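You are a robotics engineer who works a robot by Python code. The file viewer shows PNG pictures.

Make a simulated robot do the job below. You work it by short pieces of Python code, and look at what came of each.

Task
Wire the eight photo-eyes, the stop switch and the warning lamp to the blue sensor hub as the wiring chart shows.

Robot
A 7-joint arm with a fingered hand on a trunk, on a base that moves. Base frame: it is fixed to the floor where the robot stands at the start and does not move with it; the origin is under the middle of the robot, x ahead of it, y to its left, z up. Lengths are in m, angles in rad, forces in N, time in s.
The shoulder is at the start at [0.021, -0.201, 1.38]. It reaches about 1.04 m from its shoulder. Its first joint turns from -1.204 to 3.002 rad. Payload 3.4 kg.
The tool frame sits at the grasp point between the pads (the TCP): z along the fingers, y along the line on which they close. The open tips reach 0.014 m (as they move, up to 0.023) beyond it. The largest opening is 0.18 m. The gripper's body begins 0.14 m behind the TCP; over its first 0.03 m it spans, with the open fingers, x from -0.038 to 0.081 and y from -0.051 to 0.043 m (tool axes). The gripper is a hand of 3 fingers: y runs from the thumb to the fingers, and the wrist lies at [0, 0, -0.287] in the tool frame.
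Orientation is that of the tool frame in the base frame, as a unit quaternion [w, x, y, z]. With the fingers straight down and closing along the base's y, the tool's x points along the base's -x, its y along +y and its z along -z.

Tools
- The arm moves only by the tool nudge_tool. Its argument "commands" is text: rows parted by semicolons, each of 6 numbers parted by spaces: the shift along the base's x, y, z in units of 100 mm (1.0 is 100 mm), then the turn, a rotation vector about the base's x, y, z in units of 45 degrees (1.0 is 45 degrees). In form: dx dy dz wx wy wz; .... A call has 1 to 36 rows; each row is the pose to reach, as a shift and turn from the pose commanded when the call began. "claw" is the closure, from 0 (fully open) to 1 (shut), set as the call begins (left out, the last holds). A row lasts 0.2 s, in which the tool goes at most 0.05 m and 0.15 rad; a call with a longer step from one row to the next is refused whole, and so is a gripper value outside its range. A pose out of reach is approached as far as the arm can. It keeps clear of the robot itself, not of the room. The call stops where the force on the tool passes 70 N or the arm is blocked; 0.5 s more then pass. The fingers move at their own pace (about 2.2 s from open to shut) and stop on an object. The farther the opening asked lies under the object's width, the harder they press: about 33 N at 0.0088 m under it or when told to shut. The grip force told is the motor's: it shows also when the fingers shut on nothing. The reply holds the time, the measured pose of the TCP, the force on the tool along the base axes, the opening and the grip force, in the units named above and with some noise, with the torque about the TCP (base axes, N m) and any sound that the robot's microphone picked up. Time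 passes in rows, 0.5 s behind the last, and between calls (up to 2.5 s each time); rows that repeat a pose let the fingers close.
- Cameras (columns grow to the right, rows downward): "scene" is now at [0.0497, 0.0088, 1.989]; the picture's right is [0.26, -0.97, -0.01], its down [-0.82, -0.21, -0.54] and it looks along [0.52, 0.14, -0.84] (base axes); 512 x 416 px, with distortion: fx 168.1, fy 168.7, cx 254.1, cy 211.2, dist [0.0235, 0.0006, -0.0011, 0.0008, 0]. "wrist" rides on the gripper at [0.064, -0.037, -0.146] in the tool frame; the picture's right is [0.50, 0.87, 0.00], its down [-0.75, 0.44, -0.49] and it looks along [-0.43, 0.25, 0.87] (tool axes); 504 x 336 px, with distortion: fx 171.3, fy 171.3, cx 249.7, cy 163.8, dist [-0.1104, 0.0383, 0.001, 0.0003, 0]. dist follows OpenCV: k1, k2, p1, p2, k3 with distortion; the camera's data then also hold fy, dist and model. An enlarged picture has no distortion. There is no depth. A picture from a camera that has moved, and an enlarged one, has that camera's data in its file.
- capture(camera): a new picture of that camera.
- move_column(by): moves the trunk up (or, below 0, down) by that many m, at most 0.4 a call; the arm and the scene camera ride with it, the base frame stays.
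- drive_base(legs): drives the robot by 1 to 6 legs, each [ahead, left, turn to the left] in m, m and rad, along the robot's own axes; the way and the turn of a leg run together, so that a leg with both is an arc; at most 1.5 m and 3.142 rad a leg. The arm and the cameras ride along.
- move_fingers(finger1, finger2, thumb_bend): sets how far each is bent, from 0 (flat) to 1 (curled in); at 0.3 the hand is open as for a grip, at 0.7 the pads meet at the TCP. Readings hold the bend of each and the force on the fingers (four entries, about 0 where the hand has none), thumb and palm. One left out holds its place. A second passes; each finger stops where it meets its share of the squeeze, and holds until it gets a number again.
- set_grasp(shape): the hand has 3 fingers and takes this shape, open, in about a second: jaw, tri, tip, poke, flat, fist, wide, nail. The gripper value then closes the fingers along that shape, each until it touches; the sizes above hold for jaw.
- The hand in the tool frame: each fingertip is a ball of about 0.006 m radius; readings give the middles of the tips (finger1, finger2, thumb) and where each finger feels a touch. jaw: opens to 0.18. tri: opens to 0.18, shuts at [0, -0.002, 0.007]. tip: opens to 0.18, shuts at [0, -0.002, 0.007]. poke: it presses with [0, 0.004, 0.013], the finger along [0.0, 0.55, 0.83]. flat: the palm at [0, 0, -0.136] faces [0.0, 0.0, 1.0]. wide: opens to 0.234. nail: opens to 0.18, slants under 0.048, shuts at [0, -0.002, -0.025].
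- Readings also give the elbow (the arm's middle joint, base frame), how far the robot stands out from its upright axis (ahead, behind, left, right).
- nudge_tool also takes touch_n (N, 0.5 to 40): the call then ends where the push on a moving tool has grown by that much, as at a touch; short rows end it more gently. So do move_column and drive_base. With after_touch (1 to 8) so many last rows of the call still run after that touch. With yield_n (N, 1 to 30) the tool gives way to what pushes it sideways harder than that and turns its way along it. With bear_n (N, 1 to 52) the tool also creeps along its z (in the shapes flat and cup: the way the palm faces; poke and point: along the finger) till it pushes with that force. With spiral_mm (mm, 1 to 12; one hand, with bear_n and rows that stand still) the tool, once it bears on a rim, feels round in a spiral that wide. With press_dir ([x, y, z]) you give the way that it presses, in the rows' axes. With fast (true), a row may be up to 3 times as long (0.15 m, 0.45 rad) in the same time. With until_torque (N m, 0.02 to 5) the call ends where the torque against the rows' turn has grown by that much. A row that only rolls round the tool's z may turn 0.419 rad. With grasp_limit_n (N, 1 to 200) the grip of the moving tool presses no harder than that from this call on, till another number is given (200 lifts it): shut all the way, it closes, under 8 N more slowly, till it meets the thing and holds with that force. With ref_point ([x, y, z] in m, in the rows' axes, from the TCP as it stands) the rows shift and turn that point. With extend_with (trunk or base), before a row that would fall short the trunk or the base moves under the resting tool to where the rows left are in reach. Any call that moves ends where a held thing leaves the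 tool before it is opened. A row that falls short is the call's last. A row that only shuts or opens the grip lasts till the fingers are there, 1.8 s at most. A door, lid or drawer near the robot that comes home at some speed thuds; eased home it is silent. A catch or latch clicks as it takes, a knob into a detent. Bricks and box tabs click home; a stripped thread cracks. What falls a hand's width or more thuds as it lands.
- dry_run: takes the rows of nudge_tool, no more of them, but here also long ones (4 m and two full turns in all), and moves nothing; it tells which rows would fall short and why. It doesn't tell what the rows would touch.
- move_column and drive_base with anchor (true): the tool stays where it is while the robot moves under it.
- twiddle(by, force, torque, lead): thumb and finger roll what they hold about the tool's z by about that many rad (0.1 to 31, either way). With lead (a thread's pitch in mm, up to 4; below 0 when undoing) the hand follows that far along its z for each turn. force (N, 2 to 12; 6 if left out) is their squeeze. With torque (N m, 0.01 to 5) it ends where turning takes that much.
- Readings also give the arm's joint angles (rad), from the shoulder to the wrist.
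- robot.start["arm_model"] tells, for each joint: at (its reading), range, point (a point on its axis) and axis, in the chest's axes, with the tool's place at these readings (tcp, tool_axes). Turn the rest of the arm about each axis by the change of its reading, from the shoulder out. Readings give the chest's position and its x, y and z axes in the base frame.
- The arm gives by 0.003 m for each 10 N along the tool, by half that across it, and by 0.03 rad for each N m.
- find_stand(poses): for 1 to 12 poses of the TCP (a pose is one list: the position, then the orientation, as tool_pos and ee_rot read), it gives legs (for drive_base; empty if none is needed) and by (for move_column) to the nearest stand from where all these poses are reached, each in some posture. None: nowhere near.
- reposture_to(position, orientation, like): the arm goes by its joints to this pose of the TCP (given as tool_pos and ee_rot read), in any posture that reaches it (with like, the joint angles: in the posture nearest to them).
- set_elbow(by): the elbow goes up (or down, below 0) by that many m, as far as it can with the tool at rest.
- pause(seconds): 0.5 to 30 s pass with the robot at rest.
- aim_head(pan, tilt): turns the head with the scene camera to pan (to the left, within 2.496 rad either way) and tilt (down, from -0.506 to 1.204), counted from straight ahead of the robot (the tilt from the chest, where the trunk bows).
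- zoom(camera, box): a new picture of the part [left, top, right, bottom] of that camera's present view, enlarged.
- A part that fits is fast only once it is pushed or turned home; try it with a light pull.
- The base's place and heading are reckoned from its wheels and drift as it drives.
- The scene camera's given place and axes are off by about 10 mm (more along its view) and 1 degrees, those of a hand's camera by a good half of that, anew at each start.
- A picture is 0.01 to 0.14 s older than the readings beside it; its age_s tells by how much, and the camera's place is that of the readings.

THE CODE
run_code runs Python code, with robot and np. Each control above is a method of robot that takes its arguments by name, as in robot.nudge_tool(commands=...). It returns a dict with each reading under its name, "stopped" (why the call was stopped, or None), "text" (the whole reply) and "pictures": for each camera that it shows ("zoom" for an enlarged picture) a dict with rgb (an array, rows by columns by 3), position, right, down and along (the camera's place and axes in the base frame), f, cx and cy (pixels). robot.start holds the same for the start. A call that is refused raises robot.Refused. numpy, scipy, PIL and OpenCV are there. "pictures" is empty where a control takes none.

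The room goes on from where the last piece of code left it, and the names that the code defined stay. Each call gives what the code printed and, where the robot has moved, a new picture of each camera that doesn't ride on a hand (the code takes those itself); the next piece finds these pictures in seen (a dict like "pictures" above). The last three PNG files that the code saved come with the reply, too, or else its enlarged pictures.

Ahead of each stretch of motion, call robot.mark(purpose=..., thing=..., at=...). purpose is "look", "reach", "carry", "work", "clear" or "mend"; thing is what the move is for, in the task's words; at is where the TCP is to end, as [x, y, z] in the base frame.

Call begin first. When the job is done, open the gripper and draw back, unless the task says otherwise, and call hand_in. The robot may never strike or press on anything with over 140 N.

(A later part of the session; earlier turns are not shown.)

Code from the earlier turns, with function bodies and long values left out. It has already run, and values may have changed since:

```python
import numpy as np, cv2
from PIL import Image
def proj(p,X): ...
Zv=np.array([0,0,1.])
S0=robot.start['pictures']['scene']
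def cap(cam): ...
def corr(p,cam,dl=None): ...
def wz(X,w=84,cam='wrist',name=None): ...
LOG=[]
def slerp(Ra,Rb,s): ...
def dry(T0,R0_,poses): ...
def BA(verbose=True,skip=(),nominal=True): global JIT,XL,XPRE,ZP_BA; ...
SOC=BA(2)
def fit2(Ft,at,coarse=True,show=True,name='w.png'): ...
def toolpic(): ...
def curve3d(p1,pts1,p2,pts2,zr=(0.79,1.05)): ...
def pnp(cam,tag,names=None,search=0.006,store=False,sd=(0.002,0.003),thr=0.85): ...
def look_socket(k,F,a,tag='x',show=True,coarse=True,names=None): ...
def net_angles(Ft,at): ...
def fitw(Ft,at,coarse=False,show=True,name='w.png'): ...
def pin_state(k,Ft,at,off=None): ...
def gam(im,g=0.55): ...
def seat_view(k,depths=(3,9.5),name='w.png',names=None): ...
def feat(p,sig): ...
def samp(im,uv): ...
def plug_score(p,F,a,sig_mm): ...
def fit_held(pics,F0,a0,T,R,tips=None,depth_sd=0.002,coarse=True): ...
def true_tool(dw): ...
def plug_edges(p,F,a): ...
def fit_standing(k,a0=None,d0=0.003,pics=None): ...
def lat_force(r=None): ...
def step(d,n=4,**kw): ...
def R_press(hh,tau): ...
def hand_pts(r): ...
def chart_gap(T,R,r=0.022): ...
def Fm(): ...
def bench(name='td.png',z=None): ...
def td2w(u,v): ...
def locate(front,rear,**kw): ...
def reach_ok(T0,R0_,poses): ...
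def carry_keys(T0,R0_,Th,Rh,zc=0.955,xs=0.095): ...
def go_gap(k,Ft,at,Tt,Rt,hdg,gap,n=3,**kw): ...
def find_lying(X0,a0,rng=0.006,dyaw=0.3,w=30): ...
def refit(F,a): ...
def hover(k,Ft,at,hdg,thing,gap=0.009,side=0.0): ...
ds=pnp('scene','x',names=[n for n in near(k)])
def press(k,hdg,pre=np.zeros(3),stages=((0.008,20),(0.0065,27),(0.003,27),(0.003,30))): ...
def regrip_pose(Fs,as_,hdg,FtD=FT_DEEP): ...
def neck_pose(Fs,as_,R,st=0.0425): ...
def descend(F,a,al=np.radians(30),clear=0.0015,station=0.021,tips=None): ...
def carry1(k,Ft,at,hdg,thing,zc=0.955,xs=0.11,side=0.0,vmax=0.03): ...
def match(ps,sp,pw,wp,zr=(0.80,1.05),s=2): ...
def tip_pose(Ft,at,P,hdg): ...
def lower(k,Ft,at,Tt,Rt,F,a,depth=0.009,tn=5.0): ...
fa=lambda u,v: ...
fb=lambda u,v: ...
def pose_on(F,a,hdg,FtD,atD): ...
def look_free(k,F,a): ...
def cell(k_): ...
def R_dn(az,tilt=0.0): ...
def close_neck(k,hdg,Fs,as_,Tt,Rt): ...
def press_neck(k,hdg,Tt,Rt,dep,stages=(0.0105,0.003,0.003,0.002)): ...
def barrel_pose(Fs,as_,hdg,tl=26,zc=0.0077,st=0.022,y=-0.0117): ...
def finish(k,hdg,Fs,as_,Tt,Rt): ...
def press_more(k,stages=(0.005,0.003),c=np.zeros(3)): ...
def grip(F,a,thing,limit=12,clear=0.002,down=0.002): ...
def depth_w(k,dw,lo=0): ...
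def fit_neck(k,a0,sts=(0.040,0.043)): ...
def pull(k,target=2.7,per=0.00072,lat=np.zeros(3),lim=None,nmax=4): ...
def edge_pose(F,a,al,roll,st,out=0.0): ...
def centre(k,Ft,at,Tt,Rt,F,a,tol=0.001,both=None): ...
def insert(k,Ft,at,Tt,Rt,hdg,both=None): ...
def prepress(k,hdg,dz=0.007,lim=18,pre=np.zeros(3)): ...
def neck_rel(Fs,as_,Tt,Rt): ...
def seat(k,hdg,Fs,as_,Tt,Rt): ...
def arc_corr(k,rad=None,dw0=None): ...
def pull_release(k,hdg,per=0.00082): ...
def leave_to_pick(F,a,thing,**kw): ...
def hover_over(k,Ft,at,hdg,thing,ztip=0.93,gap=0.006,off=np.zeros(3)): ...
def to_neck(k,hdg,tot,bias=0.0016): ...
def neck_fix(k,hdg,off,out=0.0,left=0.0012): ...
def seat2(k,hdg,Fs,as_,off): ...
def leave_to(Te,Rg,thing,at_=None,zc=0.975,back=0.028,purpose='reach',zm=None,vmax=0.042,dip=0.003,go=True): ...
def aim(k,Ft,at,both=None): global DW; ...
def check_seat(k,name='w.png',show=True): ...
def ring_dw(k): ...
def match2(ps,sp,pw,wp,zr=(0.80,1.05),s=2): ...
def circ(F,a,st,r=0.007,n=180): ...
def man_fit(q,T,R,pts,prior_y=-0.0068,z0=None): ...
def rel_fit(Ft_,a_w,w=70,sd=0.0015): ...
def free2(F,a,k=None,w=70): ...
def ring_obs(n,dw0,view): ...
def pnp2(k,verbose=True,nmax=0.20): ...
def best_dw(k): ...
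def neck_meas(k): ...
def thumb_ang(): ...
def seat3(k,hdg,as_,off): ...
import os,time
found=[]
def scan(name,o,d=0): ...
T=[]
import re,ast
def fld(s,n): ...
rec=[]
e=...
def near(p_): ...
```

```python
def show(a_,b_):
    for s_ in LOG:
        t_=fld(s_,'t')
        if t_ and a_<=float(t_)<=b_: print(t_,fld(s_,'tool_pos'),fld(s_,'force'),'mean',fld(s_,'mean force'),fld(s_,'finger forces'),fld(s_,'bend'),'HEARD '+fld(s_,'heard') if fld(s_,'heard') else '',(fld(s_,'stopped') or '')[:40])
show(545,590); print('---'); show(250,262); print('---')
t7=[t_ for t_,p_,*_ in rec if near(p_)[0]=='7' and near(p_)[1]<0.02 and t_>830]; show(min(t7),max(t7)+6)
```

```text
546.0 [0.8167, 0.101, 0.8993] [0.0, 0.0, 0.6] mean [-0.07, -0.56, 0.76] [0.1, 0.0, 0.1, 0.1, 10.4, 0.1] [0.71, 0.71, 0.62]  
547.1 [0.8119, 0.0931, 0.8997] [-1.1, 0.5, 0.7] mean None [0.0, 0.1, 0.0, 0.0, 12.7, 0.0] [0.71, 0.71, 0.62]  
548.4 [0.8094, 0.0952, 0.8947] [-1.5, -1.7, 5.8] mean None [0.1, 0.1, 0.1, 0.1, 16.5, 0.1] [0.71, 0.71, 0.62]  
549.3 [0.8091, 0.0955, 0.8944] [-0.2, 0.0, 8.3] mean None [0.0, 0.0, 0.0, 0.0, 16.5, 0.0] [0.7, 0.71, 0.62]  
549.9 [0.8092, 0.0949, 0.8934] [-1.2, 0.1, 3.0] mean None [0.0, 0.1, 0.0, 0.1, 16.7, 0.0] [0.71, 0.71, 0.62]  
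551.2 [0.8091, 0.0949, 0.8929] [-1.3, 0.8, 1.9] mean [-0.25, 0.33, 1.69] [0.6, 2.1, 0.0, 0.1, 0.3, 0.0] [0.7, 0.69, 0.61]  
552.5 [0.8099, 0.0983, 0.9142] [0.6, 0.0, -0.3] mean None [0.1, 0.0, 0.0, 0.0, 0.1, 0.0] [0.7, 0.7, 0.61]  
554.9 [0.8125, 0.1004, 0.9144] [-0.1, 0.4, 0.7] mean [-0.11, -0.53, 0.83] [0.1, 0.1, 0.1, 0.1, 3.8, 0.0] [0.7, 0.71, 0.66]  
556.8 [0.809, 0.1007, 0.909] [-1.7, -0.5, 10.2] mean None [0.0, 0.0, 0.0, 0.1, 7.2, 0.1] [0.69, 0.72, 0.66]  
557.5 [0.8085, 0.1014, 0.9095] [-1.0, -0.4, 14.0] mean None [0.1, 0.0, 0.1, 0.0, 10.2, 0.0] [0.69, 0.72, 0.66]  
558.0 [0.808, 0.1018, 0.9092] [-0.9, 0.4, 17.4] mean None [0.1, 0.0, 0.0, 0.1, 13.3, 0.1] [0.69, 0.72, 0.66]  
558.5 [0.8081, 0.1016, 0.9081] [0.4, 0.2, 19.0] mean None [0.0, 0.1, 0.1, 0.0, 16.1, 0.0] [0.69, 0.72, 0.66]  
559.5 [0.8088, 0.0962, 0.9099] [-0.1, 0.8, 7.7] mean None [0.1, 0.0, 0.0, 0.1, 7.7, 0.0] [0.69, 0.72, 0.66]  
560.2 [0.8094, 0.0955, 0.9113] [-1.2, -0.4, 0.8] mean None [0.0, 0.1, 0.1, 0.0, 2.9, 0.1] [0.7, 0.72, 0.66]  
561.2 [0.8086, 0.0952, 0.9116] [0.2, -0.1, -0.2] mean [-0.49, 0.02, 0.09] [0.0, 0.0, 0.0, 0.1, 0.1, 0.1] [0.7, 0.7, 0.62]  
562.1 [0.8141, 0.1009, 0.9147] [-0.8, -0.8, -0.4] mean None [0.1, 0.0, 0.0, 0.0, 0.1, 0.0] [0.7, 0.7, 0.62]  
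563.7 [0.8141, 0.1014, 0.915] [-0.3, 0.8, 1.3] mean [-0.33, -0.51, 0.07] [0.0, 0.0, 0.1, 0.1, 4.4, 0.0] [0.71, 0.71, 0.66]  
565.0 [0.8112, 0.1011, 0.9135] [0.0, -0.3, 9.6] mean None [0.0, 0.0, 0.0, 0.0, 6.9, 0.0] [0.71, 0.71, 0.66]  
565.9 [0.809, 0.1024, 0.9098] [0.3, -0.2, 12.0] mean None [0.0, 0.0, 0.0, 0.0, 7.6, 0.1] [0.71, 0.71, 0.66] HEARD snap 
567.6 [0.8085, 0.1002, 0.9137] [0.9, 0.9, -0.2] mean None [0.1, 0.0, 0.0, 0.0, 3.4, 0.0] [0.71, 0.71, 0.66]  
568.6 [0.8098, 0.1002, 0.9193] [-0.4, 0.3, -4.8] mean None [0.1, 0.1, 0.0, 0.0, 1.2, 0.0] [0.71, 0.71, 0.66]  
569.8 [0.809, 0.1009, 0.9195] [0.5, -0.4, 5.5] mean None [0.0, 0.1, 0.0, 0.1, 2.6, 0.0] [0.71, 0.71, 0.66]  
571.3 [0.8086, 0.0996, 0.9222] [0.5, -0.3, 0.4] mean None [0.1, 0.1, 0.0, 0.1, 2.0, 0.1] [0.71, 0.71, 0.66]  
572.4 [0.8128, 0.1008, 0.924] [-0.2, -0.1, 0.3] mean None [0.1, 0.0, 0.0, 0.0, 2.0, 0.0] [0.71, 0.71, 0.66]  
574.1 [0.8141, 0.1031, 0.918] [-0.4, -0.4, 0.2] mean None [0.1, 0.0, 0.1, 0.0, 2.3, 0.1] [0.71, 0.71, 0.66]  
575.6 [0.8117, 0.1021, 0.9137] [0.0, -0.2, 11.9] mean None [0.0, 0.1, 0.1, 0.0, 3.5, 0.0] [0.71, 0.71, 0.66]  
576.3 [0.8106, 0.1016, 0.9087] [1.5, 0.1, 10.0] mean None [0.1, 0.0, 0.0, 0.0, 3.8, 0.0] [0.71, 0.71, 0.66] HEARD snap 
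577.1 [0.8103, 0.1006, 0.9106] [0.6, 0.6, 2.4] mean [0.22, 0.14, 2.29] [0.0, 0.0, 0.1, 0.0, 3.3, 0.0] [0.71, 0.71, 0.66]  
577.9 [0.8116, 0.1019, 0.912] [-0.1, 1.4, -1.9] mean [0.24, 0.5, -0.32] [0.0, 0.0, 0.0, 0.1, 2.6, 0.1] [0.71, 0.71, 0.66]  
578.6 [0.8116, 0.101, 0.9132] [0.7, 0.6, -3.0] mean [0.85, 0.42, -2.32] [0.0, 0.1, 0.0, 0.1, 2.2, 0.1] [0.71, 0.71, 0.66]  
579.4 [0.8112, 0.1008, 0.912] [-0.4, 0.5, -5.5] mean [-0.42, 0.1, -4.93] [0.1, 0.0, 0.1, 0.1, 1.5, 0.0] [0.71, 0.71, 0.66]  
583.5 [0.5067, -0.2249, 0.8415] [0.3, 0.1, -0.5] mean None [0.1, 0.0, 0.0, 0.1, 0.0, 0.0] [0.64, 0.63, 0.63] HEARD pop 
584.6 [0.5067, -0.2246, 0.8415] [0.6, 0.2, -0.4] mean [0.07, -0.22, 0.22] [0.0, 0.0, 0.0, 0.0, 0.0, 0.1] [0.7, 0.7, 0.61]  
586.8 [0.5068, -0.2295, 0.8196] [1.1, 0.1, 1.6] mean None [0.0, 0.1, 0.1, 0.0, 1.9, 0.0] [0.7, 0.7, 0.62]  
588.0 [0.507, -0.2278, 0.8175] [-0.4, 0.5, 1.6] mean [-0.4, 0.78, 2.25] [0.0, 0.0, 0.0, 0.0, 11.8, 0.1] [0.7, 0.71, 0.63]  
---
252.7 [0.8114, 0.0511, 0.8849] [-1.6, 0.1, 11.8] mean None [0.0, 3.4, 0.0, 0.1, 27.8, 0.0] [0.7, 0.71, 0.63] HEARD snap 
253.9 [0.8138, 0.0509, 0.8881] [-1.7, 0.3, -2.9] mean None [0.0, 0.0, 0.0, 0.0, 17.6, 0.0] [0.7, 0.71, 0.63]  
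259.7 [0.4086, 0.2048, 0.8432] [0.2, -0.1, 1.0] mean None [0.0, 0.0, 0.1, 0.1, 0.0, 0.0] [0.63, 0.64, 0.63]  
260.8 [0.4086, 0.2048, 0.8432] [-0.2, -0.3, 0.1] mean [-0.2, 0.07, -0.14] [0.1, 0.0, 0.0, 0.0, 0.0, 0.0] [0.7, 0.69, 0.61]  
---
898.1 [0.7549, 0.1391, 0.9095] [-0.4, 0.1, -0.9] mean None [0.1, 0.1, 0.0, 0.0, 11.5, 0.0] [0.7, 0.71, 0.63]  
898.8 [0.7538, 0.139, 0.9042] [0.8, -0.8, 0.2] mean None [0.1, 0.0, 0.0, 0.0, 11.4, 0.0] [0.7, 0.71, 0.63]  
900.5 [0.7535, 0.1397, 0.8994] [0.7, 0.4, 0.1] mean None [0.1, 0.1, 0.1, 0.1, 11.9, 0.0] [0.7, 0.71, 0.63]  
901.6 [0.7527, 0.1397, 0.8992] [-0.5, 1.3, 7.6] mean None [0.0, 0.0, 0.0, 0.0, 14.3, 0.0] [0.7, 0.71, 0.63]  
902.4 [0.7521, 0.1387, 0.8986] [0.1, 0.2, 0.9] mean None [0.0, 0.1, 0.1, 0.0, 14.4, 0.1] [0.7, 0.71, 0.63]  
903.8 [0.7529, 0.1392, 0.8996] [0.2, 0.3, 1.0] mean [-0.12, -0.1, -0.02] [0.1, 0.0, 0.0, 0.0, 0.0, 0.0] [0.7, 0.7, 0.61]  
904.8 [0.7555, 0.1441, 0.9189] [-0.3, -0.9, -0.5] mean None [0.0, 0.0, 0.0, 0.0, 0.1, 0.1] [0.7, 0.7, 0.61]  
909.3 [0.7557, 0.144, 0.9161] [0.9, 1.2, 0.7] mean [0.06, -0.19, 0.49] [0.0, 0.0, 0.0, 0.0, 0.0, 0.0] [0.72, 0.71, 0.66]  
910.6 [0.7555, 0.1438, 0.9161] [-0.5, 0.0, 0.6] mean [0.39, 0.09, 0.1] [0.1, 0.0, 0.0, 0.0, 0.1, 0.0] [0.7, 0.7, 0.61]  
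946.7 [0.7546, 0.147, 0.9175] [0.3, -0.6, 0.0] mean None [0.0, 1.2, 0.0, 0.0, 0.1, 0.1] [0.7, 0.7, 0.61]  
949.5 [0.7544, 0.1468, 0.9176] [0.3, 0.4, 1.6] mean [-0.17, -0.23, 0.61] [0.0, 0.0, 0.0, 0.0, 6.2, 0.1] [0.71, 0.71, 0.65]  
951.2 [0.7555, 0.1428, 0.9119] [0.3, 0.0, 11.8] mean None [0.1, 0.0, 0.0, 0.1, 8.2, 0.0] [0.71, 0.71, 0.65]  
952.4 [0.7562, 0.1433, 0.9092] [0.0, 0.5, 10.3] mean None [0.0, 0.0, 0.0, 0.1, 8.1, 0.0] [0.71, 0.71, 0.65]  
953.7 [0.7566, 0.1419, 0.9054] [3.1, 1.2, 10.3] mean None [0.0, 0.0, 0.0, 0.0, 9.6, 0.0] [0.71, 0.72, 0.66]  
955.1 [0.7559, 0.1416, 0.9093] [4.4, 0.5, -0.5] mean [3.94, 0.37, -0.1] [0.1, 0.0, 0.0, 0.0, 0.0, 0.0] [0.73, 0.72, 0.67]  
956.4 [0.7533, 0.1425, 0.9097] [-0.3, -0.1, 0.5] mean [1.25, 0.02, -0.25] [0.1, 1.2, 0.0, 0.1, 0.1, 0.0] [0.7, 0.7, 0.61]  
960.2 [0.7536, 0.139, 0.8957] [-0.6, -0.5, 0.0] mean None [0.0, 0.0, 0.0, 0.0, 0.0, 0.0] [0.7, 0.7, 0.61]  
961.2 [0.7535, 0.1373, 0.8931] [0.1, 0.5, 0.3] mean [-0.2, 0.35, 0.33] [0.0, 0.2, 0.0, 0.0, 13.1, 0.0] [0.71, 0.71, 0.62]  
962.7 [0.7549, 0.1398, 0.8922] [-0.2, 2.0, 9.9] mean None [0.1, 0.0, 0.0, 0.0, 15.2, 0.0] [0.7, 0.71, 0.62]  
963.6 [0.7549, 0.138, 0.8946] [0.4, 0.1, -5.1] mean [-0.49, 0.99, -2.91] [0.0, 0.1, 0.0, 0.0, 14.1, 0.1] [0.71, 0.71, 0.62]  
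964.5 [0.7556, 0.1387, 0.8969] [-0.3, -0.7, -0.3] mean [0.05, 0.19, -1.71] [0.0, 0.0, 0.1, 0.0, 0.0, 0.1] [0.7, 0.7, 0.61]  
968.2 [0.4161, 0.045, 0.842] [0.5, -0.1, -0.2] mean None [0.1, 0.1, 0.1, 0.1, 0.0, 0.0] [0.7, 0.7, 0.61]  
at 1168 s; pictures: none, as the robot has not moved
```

```python
dw=best_dw('9')
def tile(kk,cam,N=4,half=None,size=420,hc=0.004):
    ims=[]
    for i in range(N):
        q=corr(wz(SOC[kk]+[0,0,hc],30),'wrist',dw) if cam=='wrist' else corr(wz(SOC[kk]+[0,0,hc],11,'scene'),'scene',ds); ims.append(q['rgb'].astype(float))
    m=np.mean(ims,0).astype(np.uint8); u,v=proj(q,SOC[kk]+[0,0,hc])[0]; u,v=int(u),int(v)
    sc_=q['f']/((SOC[kk]-q['position'])@np.array(q['along']))*1e-3; r_=int(round(14*sc_)); s_=size/(2*r_)
    big=np.array(Image.fromarray(gam(m,0.7)[v-r_:v+r_,u-r_:u+r_]).resize((size,size),Image.LANCZOS))
    th=np.linspace(0,2*np.pi,48,endpoint=False); C=np.stack([np.cos(th),np.sin(th),0*th],1)
    for rr,h_,c_ in ((0.009,0,(0,255,0)),(0.007,0,(255,0,0)),(0.007,0.010,(255,0,255))):
        for x_,y_ in proj(q,SOC[kk]+rr*C+Zv*h_): cv2.circle(big,(int(round((x_-(u-r_)+0.5)*s_-0.5)),int(round((y_-(v-r_)+0.5)*s_-0.5))),1,c_,-1)
    cv2.putText(big,kk,(4,24),cv2.FONT_HERSHEY_SIMPLEX,0.9,(255,0,0),2); return big
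Image.fromarray(np.vstack([np.hstack([tile(kk,'wrist') for kk in ('4','2','9')]),np.hstack([tile(kk,'scene') for kk in ('4','2','9')])])).save('a.png')
Image.fromarray(np.vstack([np.hstack([tile(kk,'wrist') for kk in ('D','E','1')]),np.hstack([tile(kk,'scene') for kk in ('D','E','C')])])).save('b.png')
```

```text
rings 10 [-0.4 -0.4  0.8 -1.4 -0.9  0.2]
at 1168 s; pictures: a.png, b.png
```

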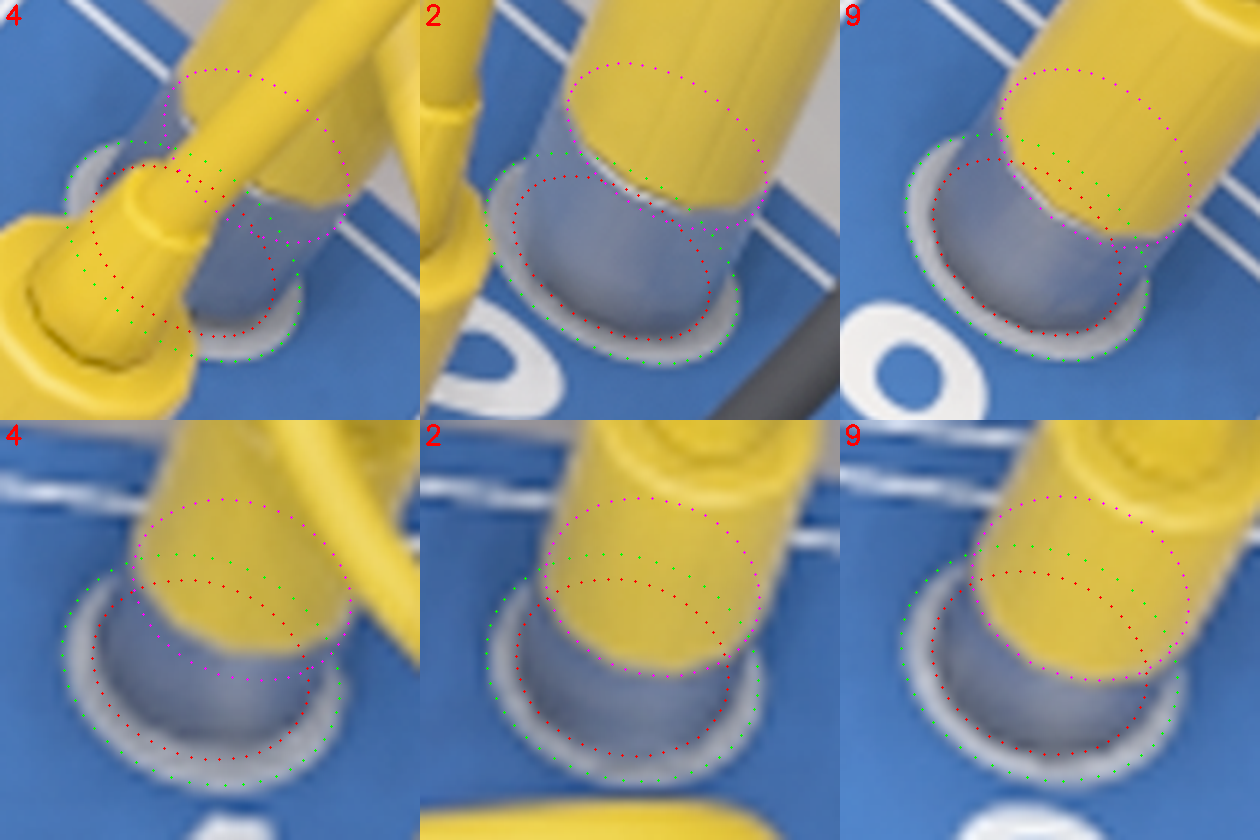

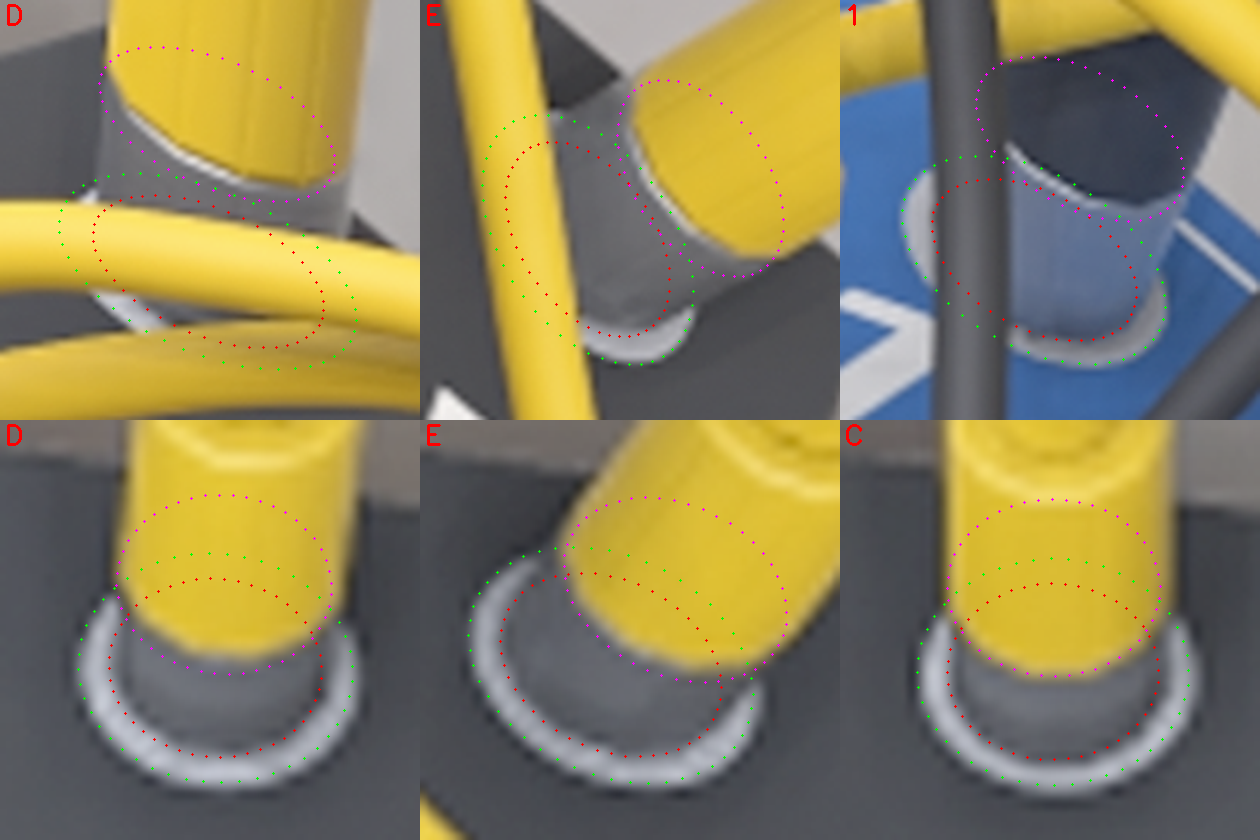

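```python
r=robot.pause(seconds=3); print(r.get('heard'),r['force'],r['finger_gap'])
for kk in ['4','7','9','10','E','G','LAMP']:
    fit_standing(kk,pics=[corr(wz(SOC[kk]+[0,0,0.016],11,'scene'),'scene',ds)])
L_=wz(np.array([0.76,0.36,0.87]),90,'scene')['rgb']; R__=wz(np.array([0.79,-0.10,0.87]),90,'scene')['rgb']
Image.fromarray(np.hstack([L_,R__])[60:340]).resize((1536,420),Image.LANCZOS).save('a.png')
Image.fromarray(np.hstack([S0['rgb'],cap('scene')['rgb']])).save('b.png')
```

```text
None [-0.1, -0.2, 0.4] 0.18
   standing in 4 depth mm 9.4 axis [-0.088 -0.014 -0.996] lean 5.1 score [0.62]
   standing in 7 depth mm 11.0 axis [-0.037  0.043 -0.998] lean 3.3 score [0.63]
   standing in 9 depth mm 10.1 axis [-0.017  0.013 -1.   ] lean 1.2 score [0.71]
   standing in 10 depth mm 9.6 axis [-0.047  0.016 -0.999] lean 2.8 score [0.52]
   standing in E depth mm 9.6 axis [-0.065  0.002 -0.998] lean 3.7 score [0.7]
   standing in G depth mm 9.8 axis [-0.015  0.005 -1.   ] lean 0.9 score [0.69]
   standing in LAMP depth mm 10.2 axis [-0.033  0.017 -0.999] lean 2.1 score [0.46]
at 1171 s; pictures: scene, a.png, b.png
```

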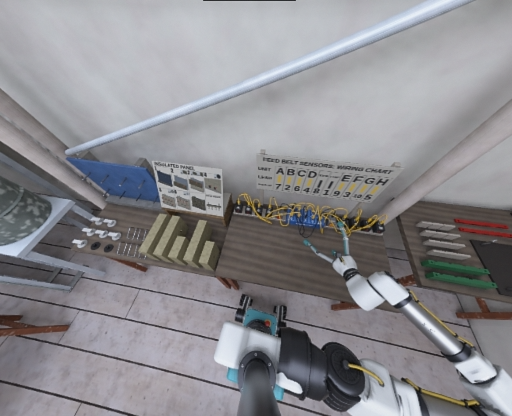

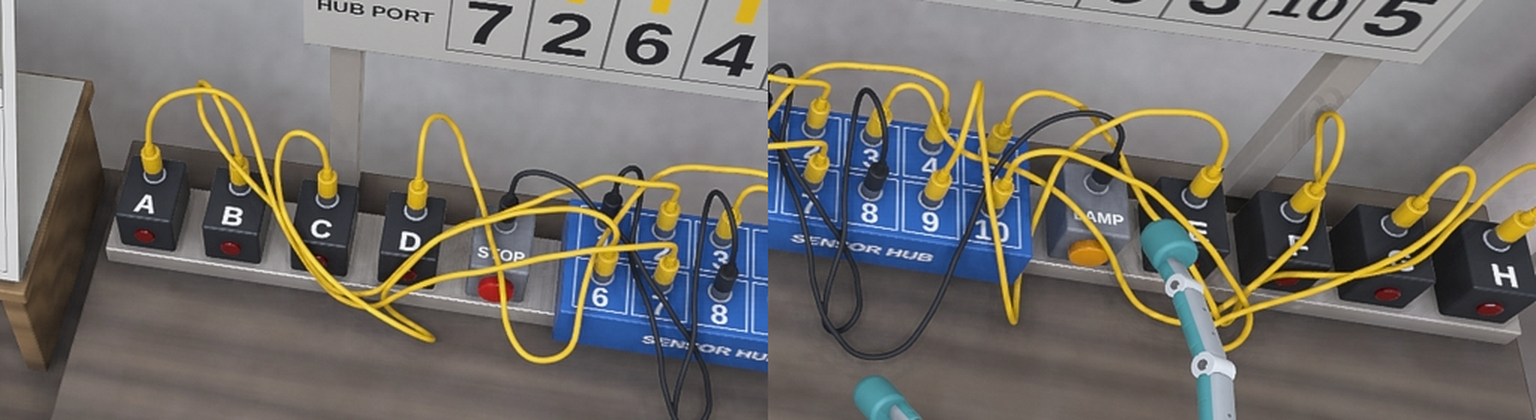

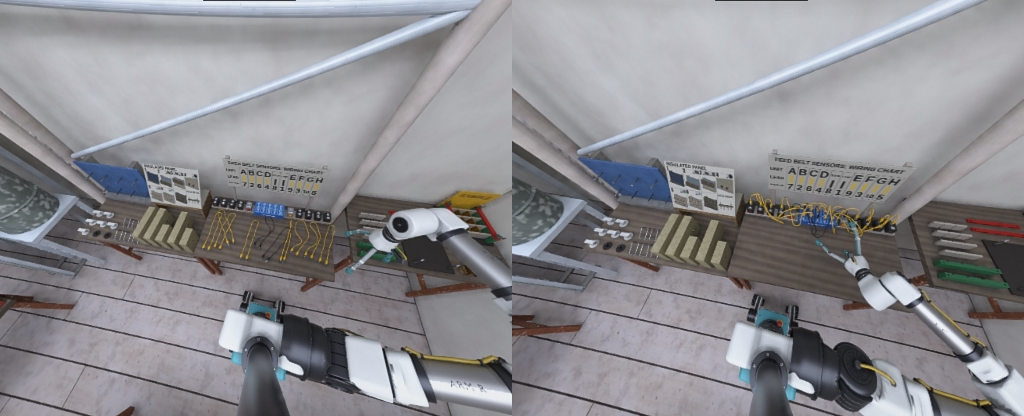

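Request:
hand_in()

```text
Handed in.
```

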